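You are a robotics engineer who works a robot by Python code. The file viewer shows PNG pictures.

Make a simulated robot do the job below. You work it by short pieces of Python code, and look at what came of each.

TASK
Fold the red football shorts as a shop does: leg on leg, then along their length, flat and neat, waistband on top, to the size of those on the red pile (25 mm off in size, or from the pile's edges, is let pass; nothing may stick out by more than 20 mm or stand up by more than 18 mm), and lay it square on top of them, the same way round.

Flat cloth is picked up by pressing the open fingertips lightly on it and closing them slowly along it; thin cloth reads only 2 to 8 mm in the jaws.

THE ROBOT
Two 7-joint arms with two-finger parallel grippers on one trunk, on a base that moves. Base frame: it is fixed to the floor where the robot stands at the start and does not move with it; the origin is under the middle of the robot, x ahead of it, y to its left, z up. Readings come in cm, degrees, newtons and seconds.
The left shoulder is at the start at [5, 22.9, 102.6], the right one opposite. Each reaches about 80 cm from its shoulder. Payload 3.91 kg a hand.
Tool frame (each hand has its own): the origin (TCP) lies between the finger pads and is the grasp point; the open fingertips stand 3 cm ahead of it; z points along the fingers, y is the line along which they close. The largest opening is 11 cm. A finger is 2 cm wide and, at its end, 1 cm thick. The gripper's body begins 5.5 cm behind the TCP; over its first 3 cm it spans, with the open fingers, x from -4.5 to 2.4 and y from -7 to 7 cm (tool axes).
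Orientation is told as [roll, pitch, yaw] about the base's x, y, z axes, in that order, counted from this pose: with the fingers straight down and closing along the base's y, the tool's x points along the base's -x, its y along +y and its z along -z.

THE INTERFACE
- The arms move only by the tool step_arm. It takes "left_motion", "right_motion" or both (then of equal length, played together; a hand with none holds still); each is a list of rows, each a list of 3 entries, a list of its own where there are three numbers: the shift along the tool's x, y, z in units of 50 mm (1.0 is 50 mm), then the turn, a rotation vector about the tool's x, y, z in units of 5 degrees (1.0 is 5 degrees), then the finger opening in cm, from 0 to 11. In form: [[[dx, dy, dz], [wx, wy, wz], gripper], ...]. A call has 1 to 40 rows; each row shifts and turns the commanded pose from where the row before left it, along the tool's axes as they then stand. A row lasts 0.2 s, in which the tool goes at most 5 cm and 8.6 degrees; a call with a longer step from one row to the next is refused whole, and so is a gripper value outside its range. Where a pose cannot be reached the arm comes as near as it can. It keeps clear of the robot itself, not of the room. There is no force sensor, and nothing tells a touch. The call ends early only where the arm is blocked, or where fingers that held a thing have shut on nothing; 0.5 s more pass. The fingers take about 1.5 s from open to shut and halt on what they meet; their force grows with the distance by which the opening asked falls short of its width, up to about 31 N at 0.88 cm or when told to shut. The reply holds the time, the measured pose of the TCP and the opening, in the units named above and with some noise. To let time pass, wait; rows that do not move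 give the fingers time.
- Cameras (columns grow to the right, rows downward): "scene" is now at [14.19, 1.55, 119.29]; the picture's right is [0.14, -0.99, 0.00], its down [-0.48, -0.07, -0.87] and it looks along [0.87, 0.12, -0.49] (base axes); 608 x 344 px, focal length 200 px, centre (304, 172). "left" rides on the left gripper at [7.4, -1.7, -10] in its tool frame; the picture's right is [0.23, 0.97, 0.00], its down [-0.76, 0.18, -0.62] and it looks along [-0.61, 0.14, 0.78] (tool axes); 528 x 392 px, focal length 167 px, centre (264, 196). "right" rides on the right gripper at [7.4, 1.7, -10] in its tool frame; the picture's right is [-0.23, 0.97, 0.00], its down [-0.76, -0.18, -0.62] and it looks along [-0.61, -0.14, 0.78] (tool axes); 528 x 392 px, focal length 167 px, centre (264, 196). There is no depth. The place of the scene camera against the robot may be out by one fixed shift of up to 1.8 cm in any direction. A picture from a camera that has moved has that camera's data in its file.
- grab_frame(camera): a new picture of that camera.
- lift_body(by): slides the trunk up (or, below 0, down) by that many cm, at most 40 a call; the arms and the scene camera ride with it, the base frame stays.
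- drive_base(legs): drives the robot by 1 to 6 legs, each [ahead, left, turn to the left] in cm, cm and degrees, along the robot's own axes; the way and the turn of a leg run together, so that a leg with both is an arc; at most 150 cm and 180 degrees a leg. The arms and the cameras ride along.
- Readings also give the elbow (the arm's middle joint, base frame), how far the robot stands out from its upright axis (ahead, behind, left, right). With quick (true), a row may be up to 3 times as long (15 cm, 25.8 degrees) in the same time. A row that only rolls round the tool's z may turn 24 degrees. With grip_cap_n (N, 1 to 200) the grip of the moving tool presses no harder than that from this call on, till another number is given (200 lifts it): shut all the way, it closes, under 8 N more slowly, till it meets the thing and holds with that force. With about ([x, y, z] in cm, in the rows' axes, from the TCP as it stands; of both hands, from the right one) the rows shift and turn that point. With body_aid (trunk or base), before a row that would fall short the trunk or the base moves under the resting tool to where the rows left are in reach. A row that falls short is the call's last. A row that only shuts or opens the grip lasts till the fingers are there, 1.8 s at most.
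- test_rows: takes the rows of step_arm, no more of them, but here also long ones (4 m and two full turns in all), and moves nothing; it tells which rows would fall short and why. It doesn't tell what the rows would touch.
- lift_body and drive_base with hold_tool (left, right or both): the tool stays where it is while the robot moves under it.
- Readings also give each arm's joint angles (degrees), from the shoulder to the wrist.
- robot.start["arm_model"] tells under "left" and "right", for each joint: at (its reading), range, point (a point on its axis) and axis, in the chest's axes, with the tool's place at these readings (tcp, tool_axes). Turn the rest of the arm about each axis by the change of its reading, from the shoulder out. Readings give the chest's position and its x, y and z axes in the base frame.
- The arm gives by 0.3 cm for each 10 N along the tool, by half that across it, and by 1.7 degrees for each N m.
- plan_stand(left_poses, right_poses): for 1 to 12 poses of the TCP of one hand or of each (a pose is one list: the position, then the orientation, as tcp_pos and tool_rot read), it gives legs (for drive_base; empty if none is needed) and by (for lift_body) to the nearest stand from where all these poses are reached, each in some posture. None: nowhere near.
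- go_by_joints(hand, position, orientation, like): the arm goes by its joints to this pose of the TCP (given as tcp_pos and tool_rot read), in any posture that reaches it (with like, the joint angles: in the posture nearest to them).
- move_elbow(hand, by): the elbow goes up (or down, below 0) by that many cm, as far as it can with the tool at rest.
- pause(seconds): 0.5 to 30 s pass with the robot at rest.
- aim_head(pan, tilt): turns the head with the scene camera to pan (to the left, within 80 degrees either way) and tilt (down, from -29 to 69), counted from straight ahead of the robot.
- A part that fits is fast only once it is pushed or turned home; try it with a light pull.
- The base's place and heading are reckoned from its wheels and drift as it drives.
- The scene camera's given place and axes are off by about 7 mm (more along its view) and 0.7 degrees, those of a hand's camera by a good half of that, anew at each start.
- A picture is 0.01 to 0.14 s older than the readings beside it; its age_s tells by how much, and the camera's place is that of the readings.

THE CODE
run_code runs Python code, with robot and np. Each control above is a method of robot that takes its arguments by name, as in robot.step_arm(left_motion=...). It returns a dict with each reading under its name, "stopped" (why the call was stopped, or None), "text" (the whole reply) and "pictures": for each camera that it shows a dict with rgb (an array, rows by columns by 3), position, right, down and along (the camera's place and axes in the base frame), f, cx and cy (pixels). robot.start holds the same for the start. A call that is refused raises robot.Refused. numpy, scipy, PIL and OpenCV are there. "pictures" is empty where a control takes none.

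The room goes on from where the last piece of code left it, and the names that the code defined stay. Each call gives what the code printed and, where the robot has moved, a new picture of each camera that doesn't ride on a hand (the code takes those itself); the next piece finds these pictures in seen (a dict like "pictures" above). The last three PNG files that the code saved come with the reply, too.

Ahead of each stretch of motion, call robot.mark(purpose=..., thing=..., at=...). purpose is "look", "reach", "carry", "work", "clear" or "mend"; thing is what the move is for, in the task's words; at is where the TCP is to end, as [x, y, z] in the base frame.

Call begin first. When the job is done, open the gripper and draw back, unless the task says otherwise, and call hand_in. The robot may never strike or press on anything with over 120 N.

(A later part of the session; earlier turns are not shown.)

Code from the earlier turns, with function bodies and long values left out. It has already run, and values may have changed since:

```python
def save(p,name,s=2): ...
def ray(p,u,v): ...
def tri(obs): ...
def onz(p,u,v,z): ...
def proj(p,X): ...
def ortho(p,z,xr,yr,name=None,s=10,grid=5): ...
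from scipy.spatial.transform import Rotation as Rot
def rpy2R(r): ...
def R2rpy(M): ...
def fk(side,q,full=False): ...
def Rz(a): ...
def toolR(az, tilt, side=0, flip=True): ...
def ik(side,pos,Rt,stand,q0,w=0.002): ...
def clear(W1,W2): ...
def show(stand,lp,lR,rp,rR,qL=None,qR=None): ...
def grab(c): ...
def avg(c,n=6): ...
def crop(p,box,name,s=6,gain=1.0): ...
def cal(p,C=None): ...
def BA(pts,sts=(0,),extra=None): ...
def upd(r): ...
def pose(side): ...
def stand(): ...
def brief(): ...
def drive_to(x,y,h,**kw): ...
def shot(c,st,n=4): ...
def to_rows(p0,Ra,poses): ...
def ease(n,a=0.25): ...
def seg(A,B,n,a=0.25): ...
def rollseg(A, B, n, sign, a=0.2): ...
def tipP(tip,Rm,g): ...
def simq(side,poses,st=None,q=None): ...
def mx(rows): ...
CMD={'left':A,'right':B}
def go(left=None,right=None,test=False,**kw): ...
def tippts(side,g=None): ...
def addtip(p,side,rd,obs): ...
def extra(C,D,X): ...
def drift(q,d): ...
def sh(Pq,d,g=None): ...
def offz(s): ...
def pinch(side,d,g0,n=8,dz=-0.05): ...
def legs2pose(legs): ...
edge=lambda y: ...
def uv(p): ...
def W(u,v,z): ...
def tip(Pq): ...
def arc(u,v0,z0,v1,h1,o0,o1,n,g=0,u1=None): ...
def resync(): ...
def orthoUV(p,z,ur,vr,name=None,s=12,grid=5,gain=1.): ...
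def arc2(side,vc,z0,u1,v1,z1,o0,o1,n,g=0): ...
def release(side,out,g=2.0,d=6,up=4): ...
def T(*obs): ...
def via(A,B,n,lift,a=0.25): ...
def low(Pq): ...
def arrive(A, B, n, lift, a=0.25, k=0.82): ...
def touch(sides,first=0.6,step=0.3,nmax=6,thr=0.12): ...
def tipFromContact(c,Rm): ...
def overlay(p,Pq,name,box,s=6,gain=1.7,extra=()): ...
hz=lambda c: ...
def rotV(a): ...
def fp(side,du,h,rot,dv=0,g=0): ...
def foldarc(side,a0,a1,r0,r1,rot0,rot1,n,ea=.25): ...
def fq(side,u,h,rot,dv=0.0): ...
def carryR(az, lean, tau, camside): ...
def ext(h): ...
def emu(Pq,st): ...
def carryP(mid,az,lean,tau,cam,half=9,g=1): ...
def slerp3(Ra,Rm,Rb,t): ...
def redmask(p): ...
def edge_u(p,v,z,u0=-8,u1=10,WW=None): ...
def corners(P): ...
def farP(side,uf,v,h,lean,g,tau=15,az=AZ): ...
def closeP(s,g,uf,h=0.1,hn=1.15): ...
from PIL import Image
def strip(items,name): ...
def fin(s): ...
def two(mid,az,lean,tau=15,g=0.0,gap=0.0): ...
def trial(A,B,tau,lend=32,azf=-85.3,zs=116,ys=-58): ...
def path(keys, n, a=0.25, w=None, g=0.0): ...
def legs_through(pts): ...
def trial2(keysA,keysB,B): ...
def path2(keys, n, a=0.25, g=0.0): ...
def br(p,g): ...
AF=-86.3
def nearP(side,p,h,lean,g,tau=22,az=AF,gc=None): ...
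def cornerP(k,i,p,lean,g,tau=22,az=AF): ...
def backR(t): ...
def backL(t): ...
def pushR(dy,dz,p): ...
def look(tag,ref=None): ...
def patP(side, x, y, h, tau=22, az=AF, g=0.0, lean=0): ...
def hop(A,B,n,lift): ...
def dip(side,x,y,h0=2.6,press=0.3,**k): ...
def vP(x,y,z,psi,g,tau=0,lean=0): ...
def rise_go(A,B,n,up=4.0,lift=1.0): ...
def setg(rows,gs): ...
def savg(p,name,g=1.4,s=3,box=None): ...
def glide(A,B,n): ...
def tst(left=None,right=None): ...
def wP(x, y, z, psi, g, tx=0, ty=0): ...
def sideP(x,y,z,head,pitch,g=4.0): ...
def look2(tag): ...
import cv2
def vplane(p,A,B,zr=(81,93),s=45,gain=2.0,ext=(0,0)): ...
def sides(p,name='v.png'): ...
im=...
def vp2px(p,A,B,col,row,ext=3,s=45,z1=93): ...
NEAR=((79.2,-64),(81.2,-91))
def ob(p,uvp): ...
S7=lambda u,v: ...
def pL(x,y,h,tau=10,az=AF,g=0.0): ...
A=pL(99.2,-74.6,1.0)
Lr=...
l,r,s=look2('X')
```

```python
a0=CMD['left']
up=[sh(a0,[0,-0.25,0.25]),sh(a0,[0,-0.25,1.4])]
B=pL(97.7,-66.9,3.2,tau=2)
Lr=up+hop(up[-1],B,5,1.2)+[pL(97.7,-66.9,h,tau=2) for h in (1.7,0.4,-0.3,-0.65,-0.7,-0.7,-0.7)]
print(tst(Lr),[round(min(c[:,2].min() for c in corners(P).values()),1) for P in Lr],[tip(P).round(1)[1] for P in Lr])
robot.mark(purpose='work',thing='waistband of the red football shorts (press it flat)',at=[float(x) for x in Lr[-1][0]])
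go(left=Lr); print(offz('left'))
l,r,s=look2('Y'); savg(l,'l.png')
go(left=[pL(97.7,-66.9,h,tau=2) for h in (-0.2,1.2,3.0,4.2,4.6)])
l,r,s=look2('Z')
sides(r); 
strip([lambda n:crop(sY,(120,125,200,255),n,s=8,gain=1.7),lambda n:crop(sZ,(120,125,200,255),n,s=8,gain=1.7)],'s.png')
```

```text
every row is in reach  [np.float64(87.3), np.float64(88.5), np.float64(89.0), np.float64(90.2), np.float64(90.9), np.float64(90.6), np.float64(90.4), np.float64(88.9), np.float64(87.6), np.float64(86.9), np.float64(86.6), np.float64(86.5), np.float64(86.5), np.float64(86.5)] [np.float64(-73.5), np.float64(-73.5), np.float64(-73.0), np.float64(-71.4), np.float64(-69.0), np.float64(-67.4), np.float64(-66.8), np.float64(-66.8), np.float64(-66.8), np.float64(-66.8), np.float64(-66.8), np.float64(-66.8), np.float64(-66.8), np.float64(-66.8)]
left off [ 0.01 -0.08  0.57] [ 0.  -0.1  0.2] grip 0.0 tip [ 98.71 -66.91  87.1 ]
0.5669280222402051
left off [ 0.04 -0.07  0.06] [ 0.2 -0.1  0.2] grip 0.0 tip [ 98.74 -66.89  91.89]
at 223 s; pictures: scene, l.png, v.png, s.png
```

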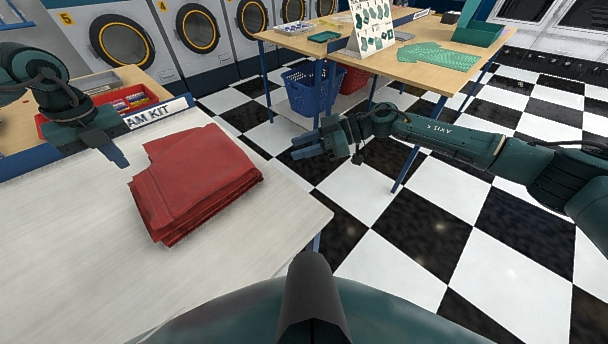

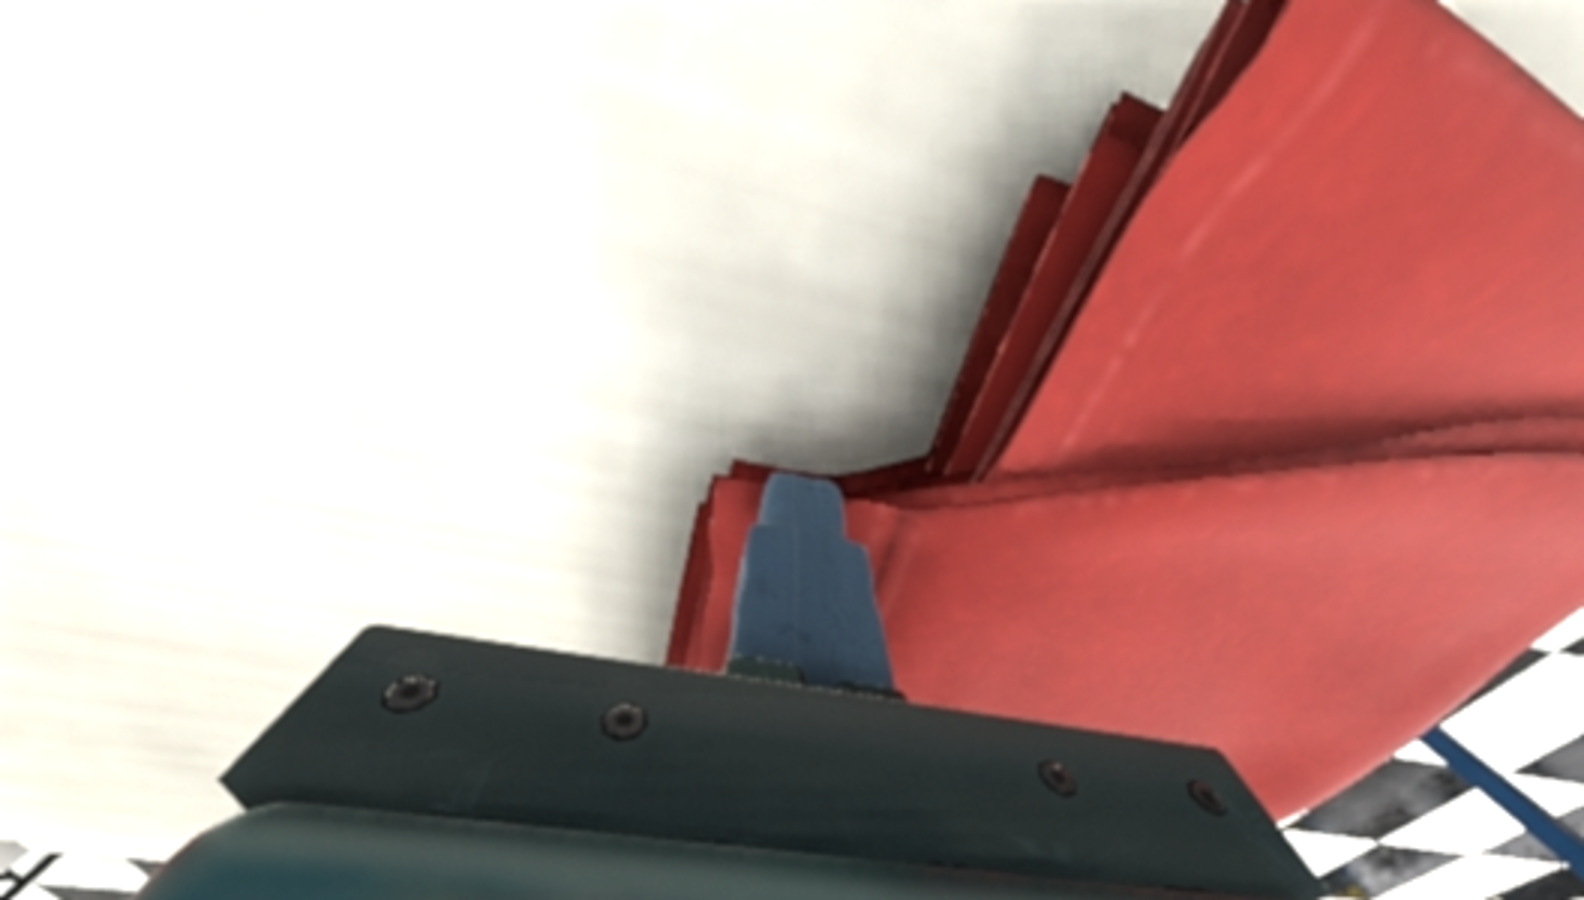

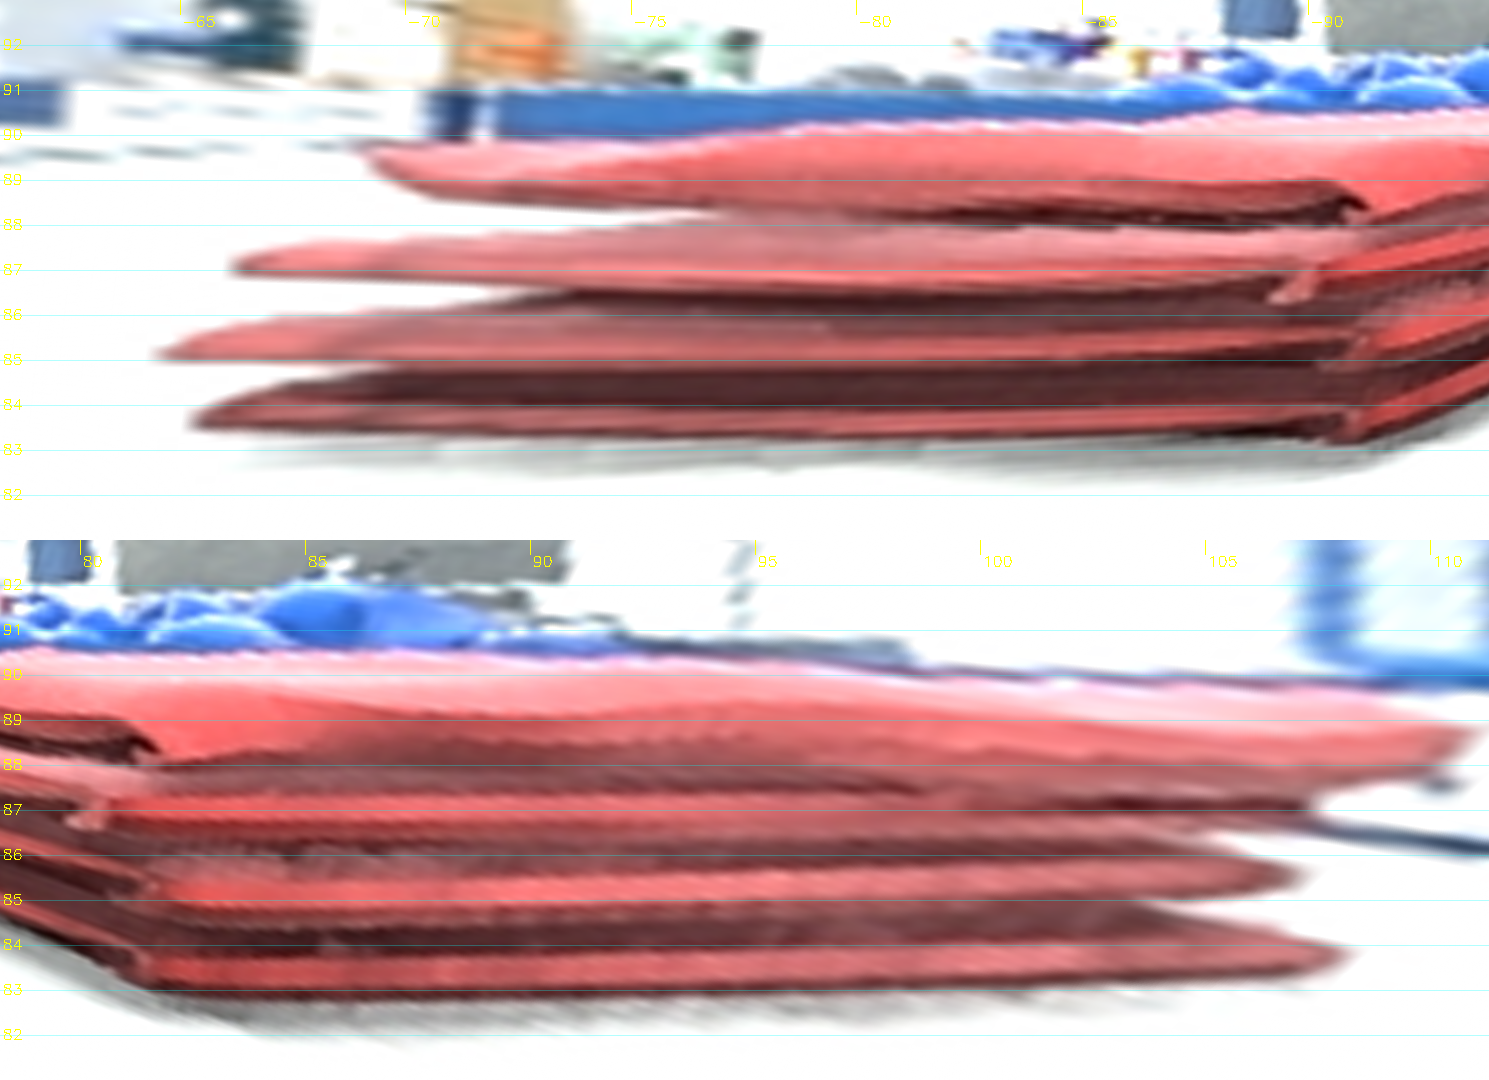

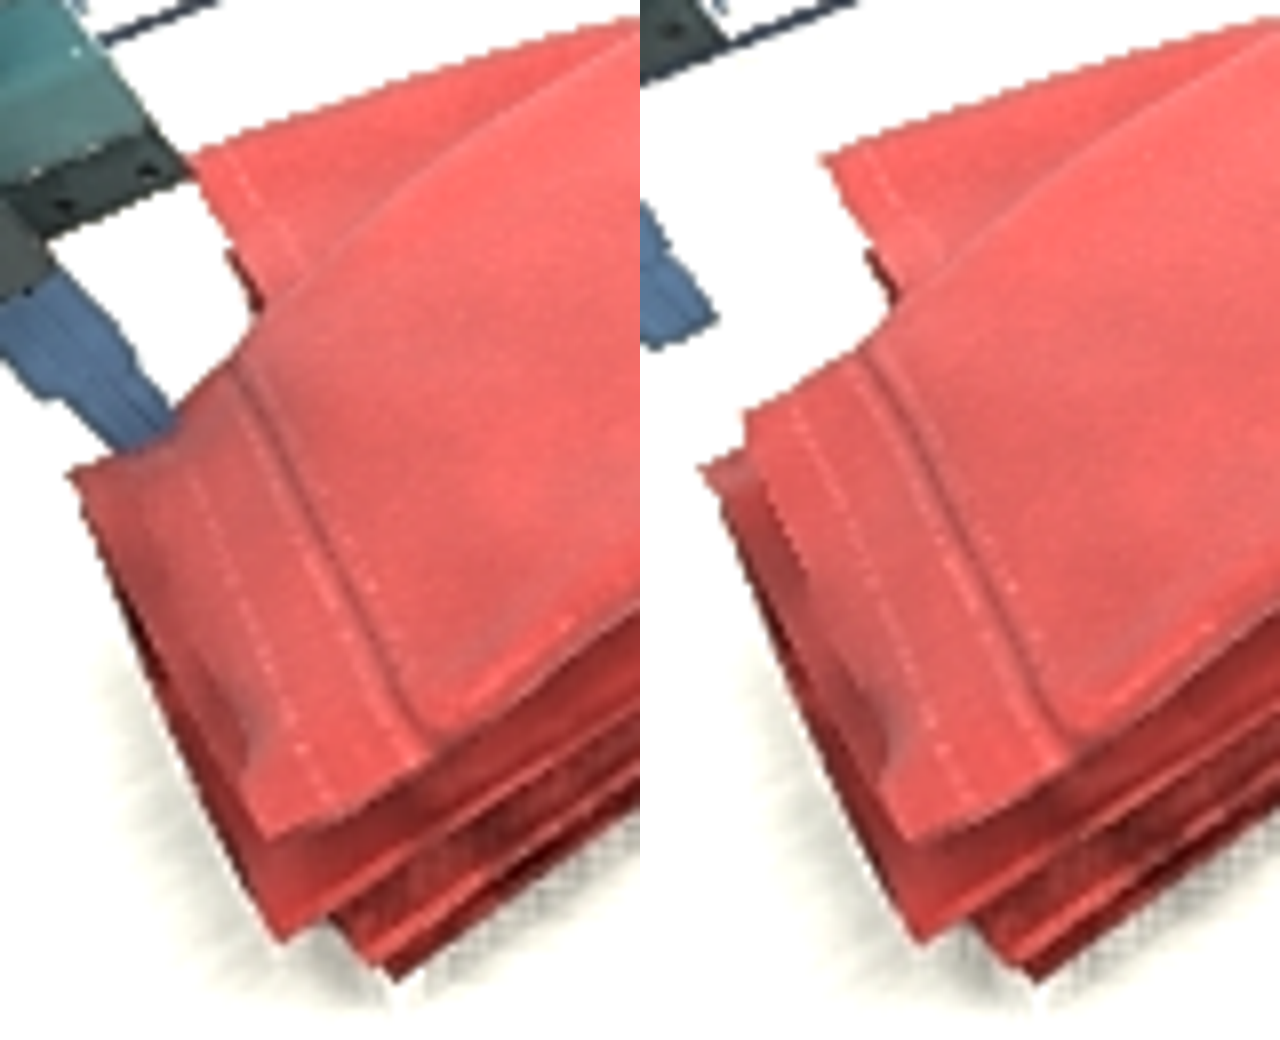

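```python
from scipy.optimize import least_squares
def fixR(p,w=None):
    q=dict(cal(p)); w=WFIX if w is None else w
    M=Rot.from_rotvec(np.radians(w)).as_matrix()
    for k in ('right','down','along'): q[k]=M@q[k]
    return q
WFIX=1.8*np.array([-np.sin(np.radians(48)),np.cos(np.radians(48)),0])
_cal=cal
def vplane2(p,*a,**k):
    global cal
    q=fixR(p); cal=lambda _p:q
    try: return vplane(p,*a,**k)
    finally: cal=_cal
def sides(p,name='v.png'):
    a=vplane2(p,(79.6,-64),(81.6,-91),ext=(3,3),zr=(81,92)); b=vplane2(p,(81.2,-90.5),(109,-90.5),ext=(3,3),zr=(81,92))
    w=min(a.shape[1],b.shape[1]); Image.fromarray(np.vstack([a[:,:w],b[:,:w]])).save(name)
sides(rZ,'v0.png')
def cP(x,y,z,g): return vP(x,y,z,3,g)
def pat(x,y,g,zc=86.85,hold=2): return [cP(x,y,z,g) for z in (89.3,87.9,87.2)+(zc,)*hold]
def liftoff(x,y,g): return [cP(x,y,z,g) for z in (87.5,89.0)]
P1=cP(81.5,-74.5,90.7,5.5)
Lr=setg(seg(CMD['left'],P1,8,0.3),[0,1.4,2.8,4.2,5.5,5.5,5.5,5.5])+pat(81.5,-74.5,5.5)+liftoff(81.5,-74.5,5.5)
Lr+=hop(Lr[-1],cP(82.0,-84.0,90.4,5.5),5,1.4)+pat(82.0,-84.0,5.5)
print(tst(Lr),[round(tip(P)[2],1) for P in Lr])
robot.mark(purpose='work',thing='centre fold of the red football shorts (pat it flat)',at=[float(x) for x in Lr[-1][0]])
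go(left=Lr); print(offz('left'))
l,r,s=look2('A2'); sides(r); savg(l,'l.png')
```

```text
every row is in reach  [np.float64(91.8), np.float64(91.7), np.float64(91.5), np.float64(91.3), np.float64(91.1), np.float64(90.9), np.float64(90.7), np.float64(90.7), np.float64(89.3), np.float64(87.9), np.float64(87.2), np.float64(86.8), np.float64(86.8), np.float64(87.5), np.float64(89.0), np.float64(89.5), np.float64(90.7), np.float64(91.2), np.float64(90.7), np.float64(90.4), np.float64(89.3), np.float64(87.9), np.float64(87.2), np.float64(86.8), np.float64(86.8)]
left off [ 0.13 -0.19  0.39] [-0.1 -0.3  0.4] grip 5.5 tip [ 82.15 -84.19  87.24]
0.39000000000000057
at 228 s; pictures: scene, v0.png, v.png, l.png
```

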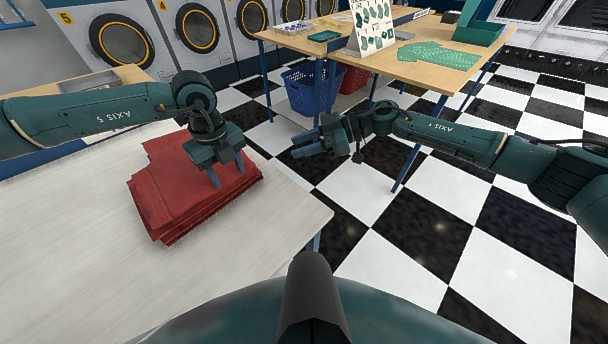

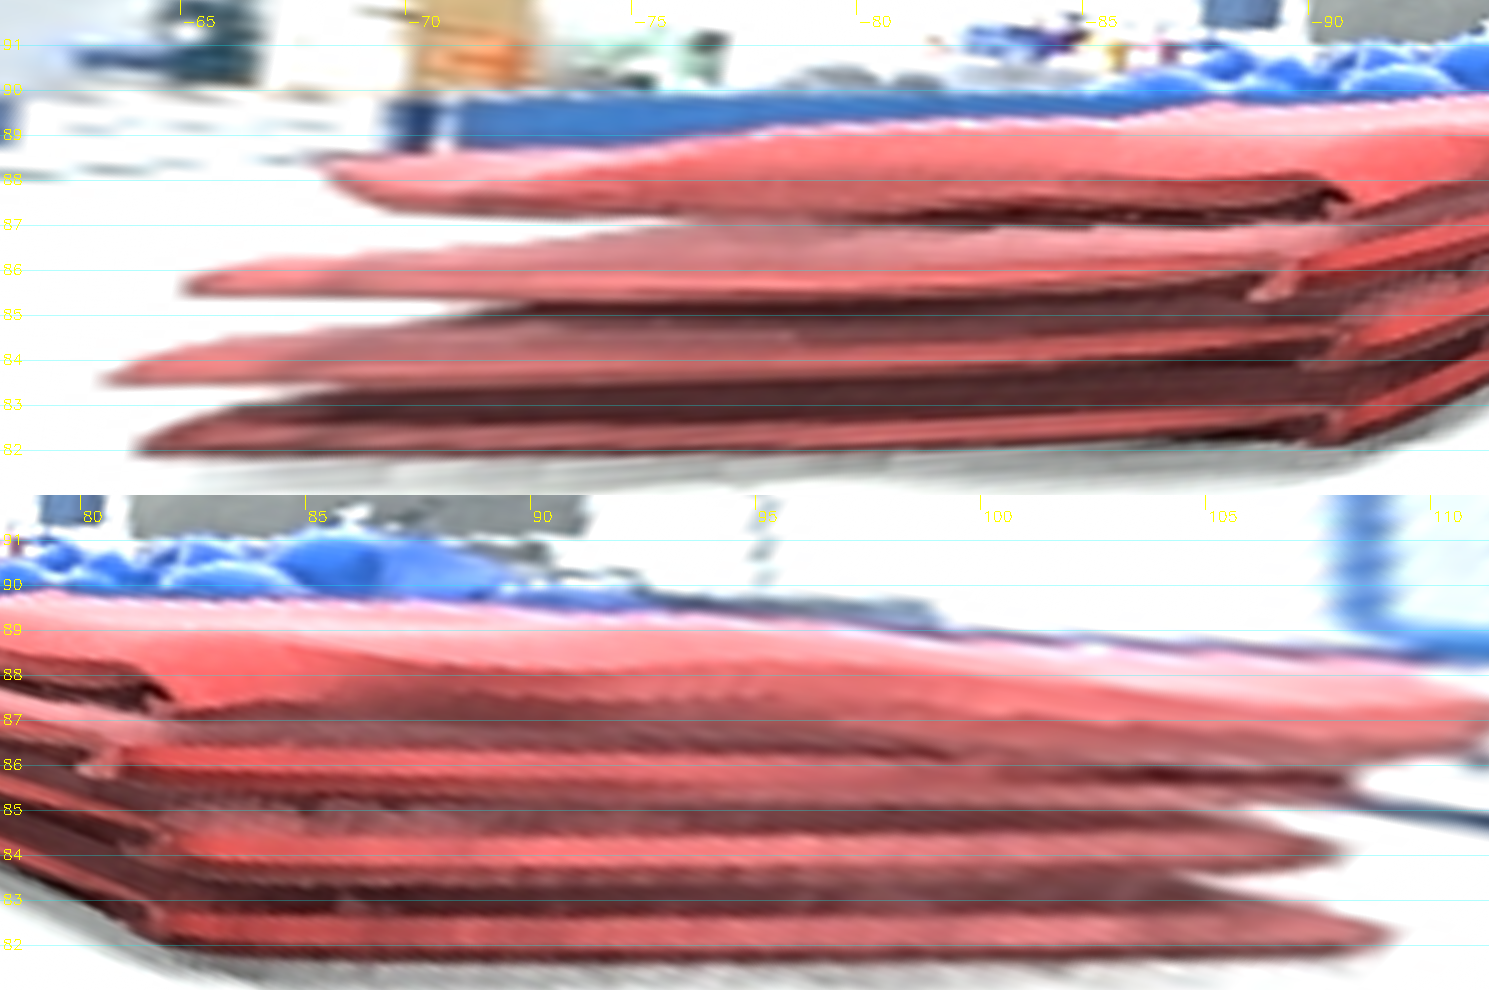

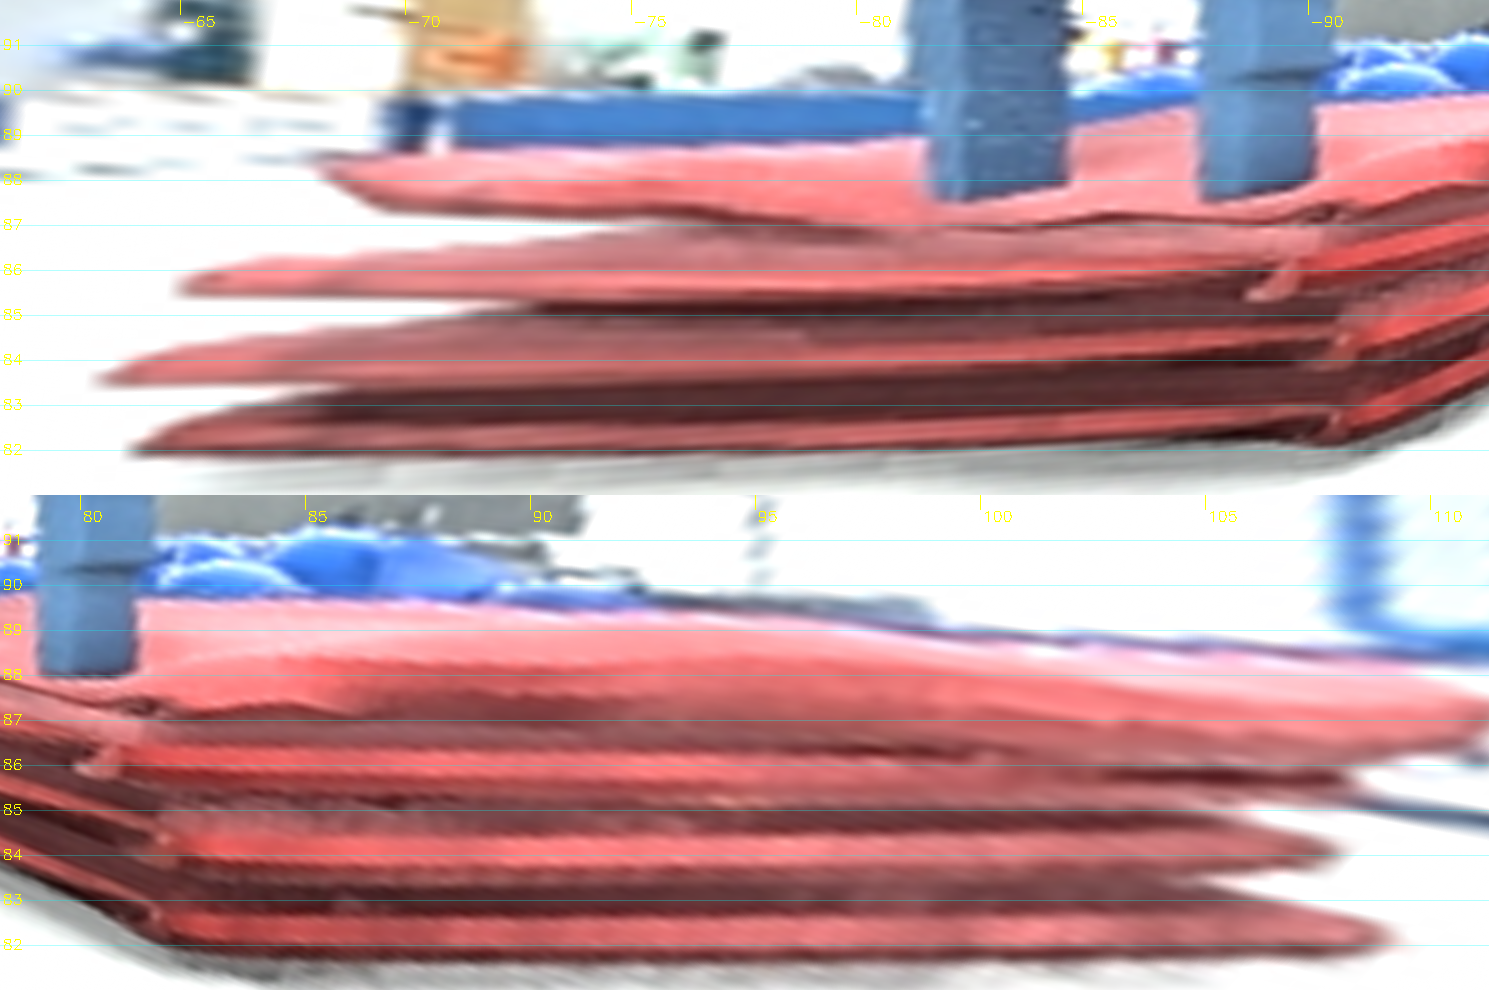

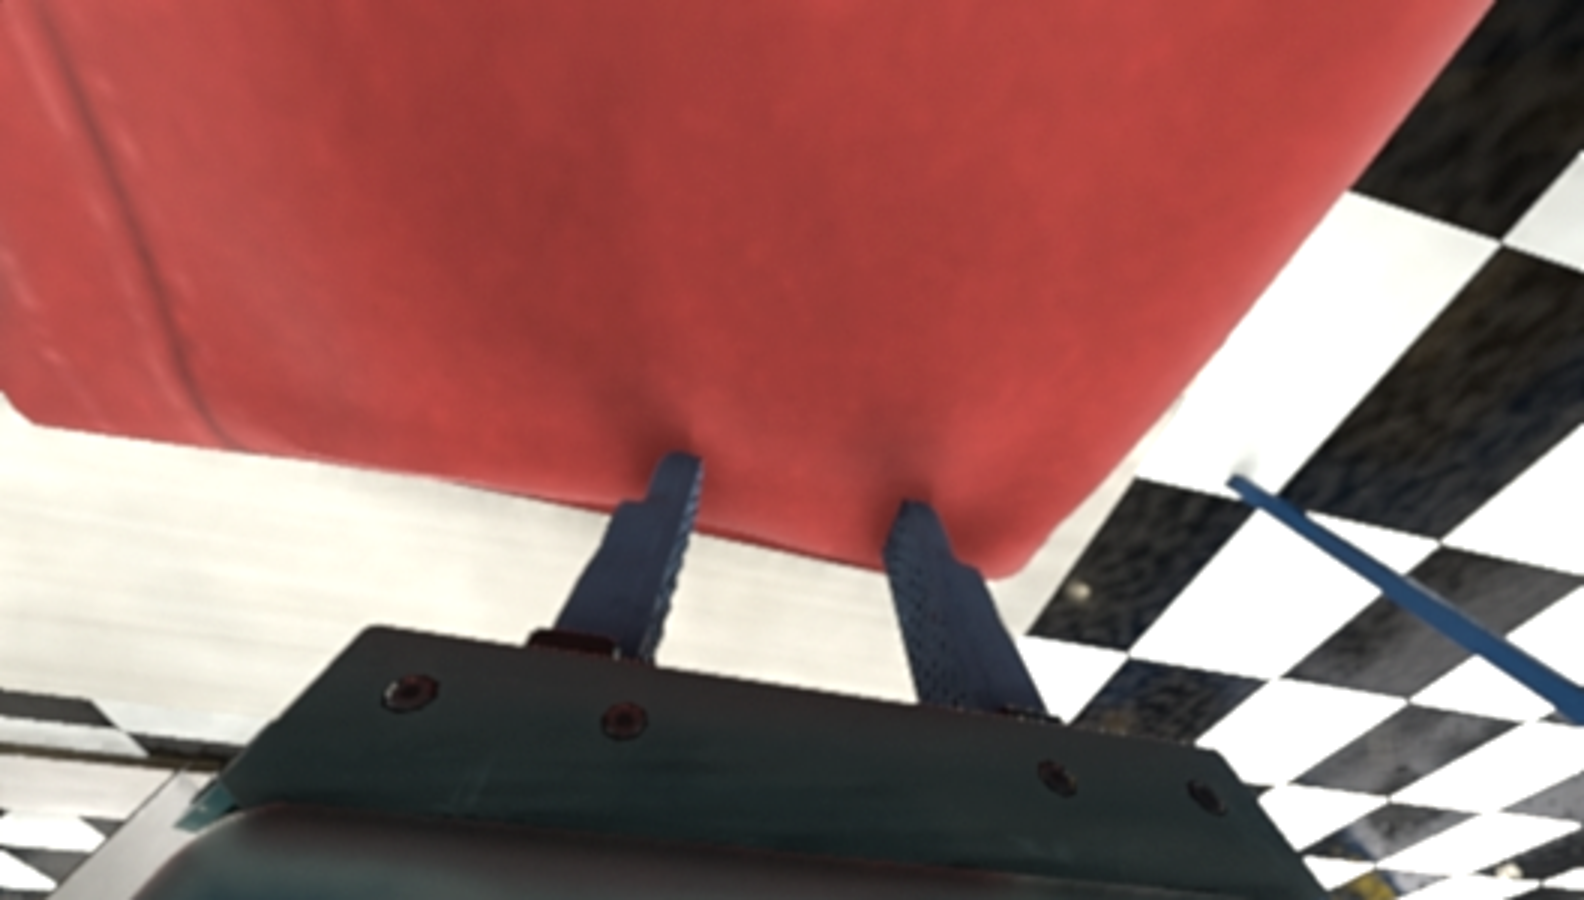

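```python
Lr=liftoff(82.0,-84.0,5.5)
Lr+=setg(hop(Lr[-1],cP(86.0,-90.4,90.4,0),6,1.5),[5.5,4.2,2.8,1.4,0,0])+pat(86.0,-90.4,0,zc=87.0)+liftoff(86.0,-90.4,0)
HP=vP(105.0,-94.3,90.5,3,0,tau=14)
Lr+=hop(Lr[-1],HP,10,2.5)
print(tst(Lr),[round(tip(P)[2],1) for P in Lr])
print(tst(Lr+[vP(105.0,-94.0,85.9,3,0,tau=14),vP(105.0,-92,85.9,3,0,tau=14)]))
```

```text
every row is in reach  [np.float64(87.5), np.float64(89.0), np.float64(89.4), np.float64(90.4), np.float64(91.2), np.float64(91.2), np.float64(90.6), np.float64(90.4), np.float64(89.3), np.float64(87.9), np.float64(87.2), np.float64(87.0), np.float64(87.0), np.float64(87.5), np.float64(89.0), np.float64(89.2), np.float64(89.9), np.float64(90.8), np.float64(91.7), np.float64(92.2), np.float64(92.3), np.float64(91.8), np.float64(91.1), np.float64(90.7), np.float64(90.5)]
every row is in reach
at 228 s; pictures: scene
```

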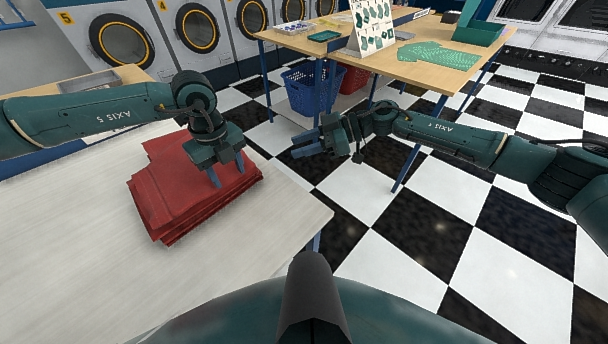

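```python
Lr[2:8]=setg(Lr[2:8],[4.6,3.1,1.6,0,0,0])
robot.mark(purpose='work',thing='fold of the red football shorts (pat it flat)',at=[float(x) for x in Lr[12][0]])
go(left=Lr)
l,r,s=look2('B2'); sides(r)
strip([lambda n:ortho(br(s,1.6),87.0,(72,117),(-100,-57),n,s=18),lambda n:ortho(br(l,1.6),86.5,(72,117),(-100,-57),n,s=18)],'o.png'); crop(l,(150,60,350,230),'l.png',s=7,gain=1.7)
```

```text
left off [ 0.18 -0.03 -0.14] [0.4 0.1 0.5] grip 0.0 tip [105.18 -94.31  90.36]
at 234 s; pictures: scene, v.png, o.png, l.png
```

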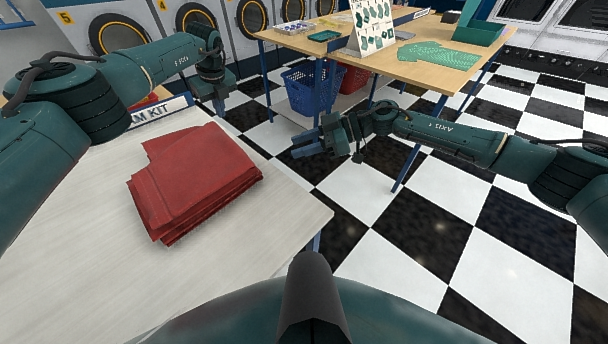

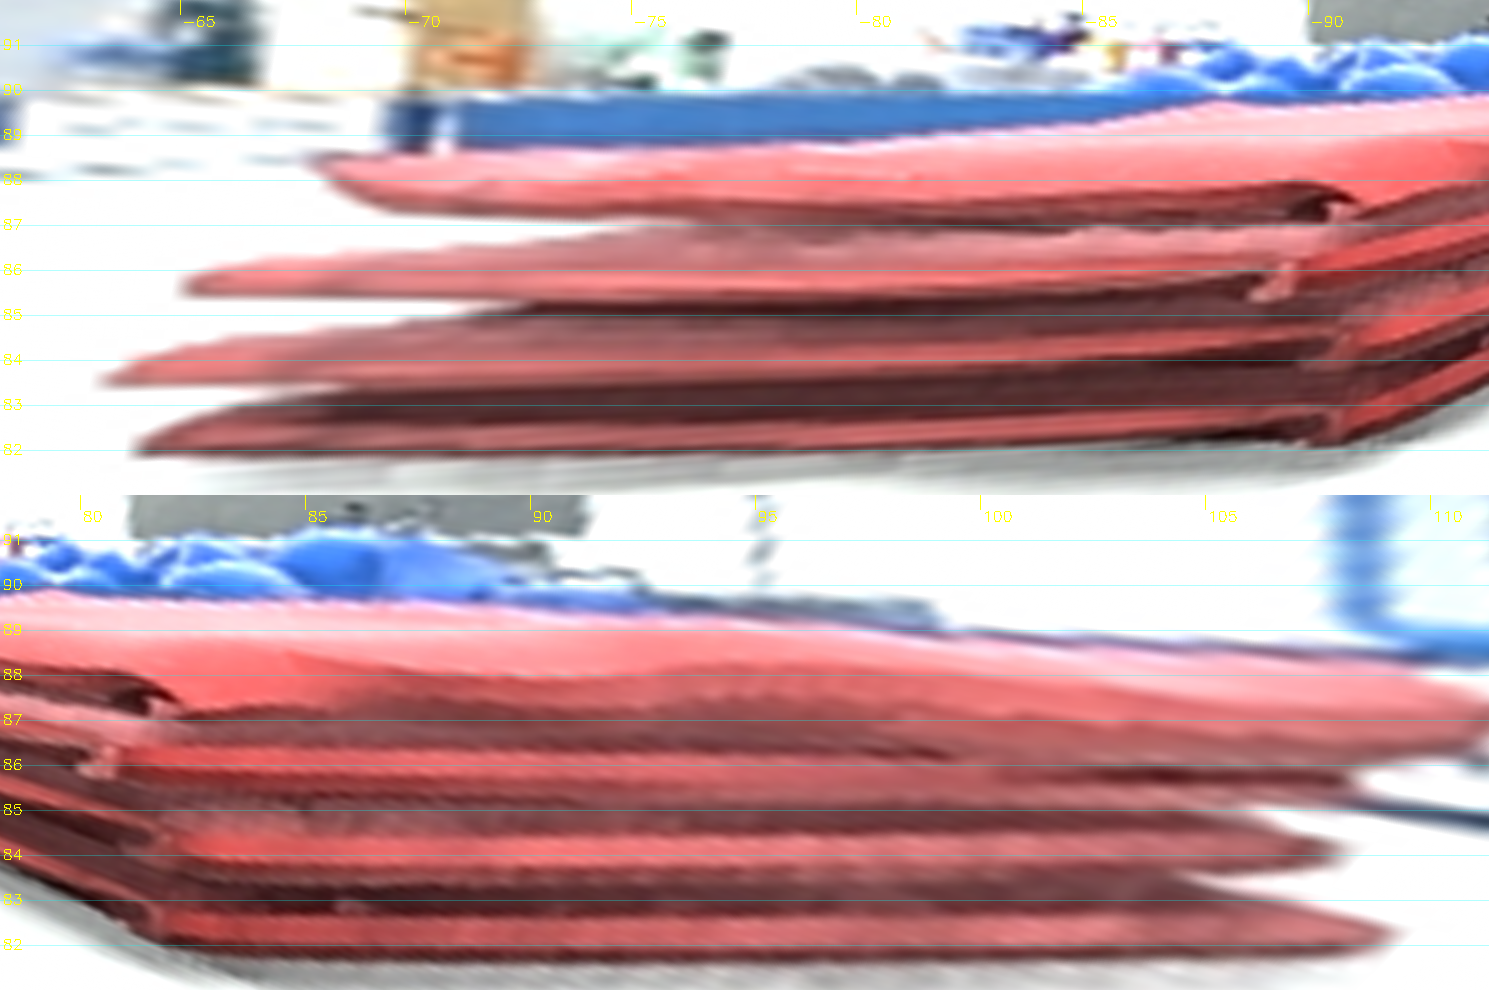

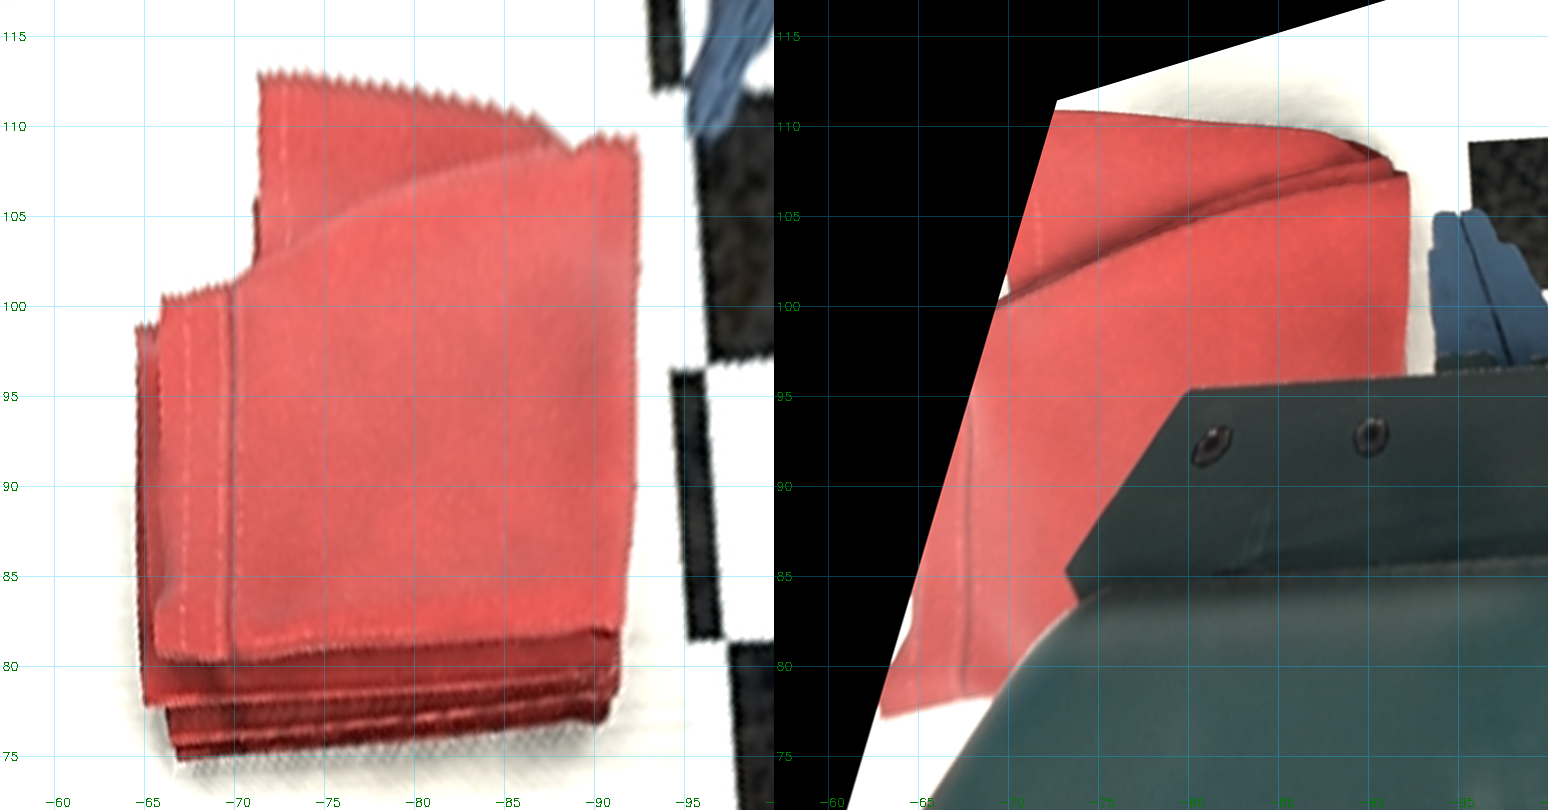

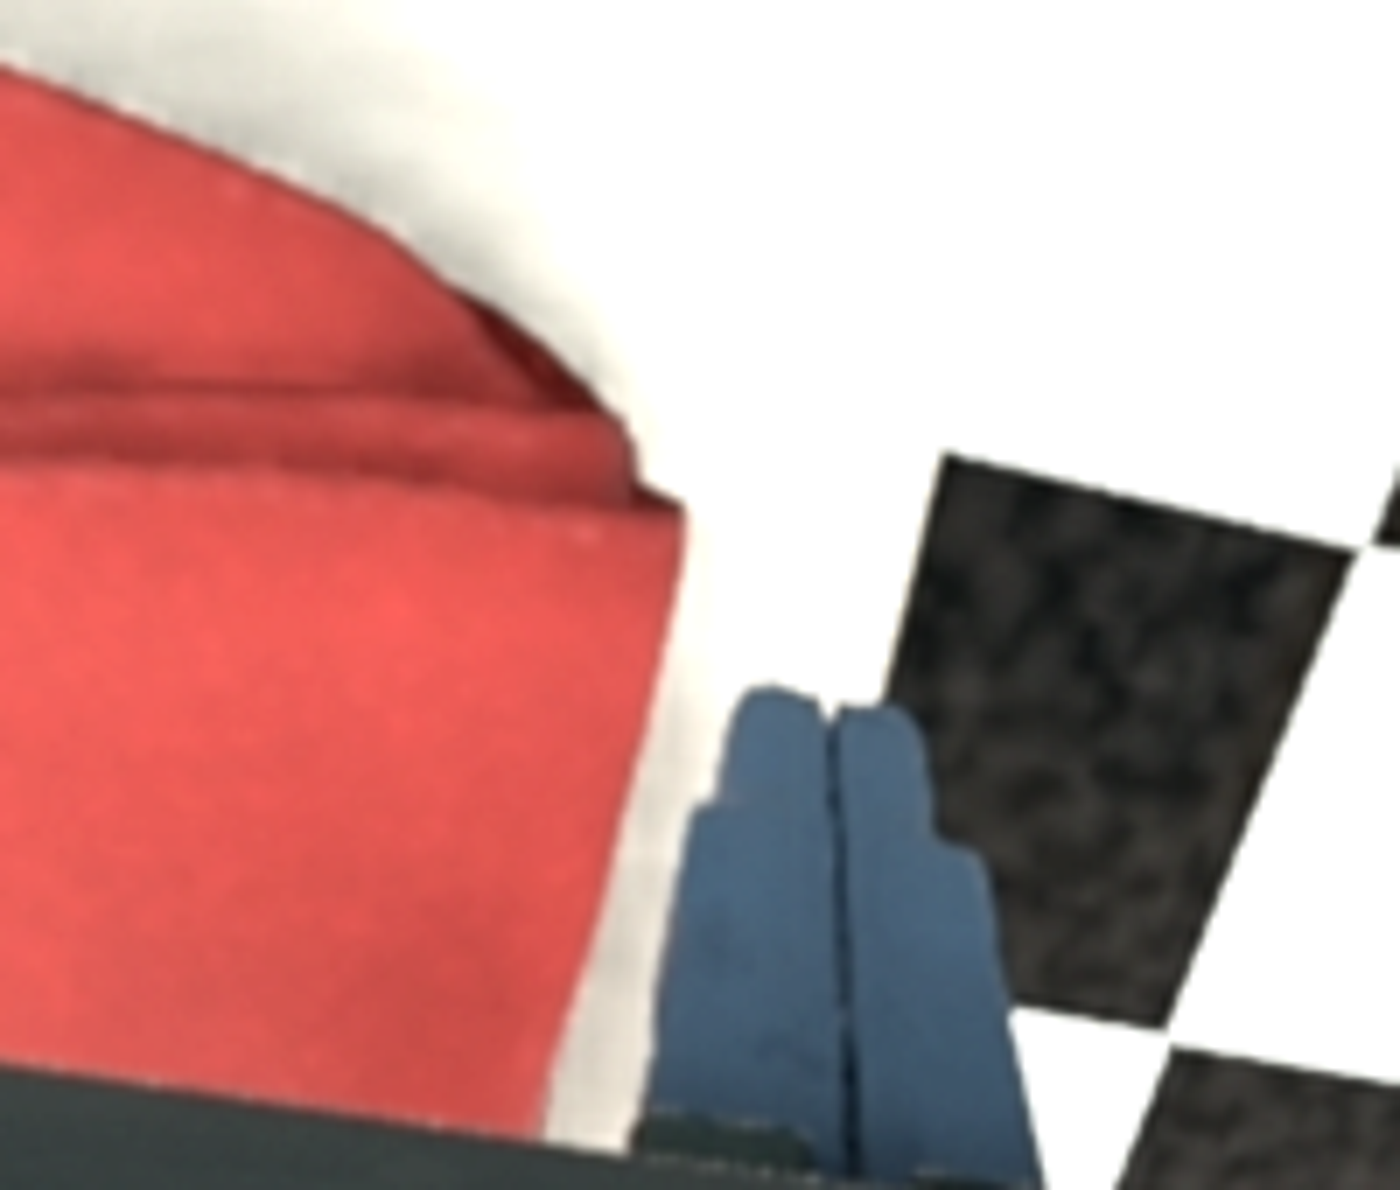

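```python
nP=lambda y,z: vP(105.0,y,z,3,0,tau=14)
Lr=[nP(-94.25,89.6),nP(-94.1,88.0),nP(-93.95,86.5),nP(-93.7,85.75),nP(-93.35,85.65)]+[nP(-93.35+1.3*t,85.65) for t in ease(5,0.3)]
print(tst(Lr))
robot.mark(purpose='work',thing='fold of the red football shorts (nudge it flush with the pile)',at=[float(x) for x in Lr[-1][0]])
go(left=Lr)
l,r,s=look2('C2'); sides(r)
strip([lambda n:ortho(br(s,1.6),87.0,(72,117),(-100,-57),n,s=18),lambda n:ortho(br(l,1.6),86.5,(72,117),(-100,-57),n,s=18)],'o.png'); crop(s,(110,90,290,270),'s.png',s=7,gain=1.5)
```

```text
every row is in reach 
left off [ 0.14 -0.13 -0.04] [0.3 0.1 0.4] grip 0.0 tip [105.14 -92.16  85.61]
at 236 s; pictures: scene, v.png, o.png, s.png
```

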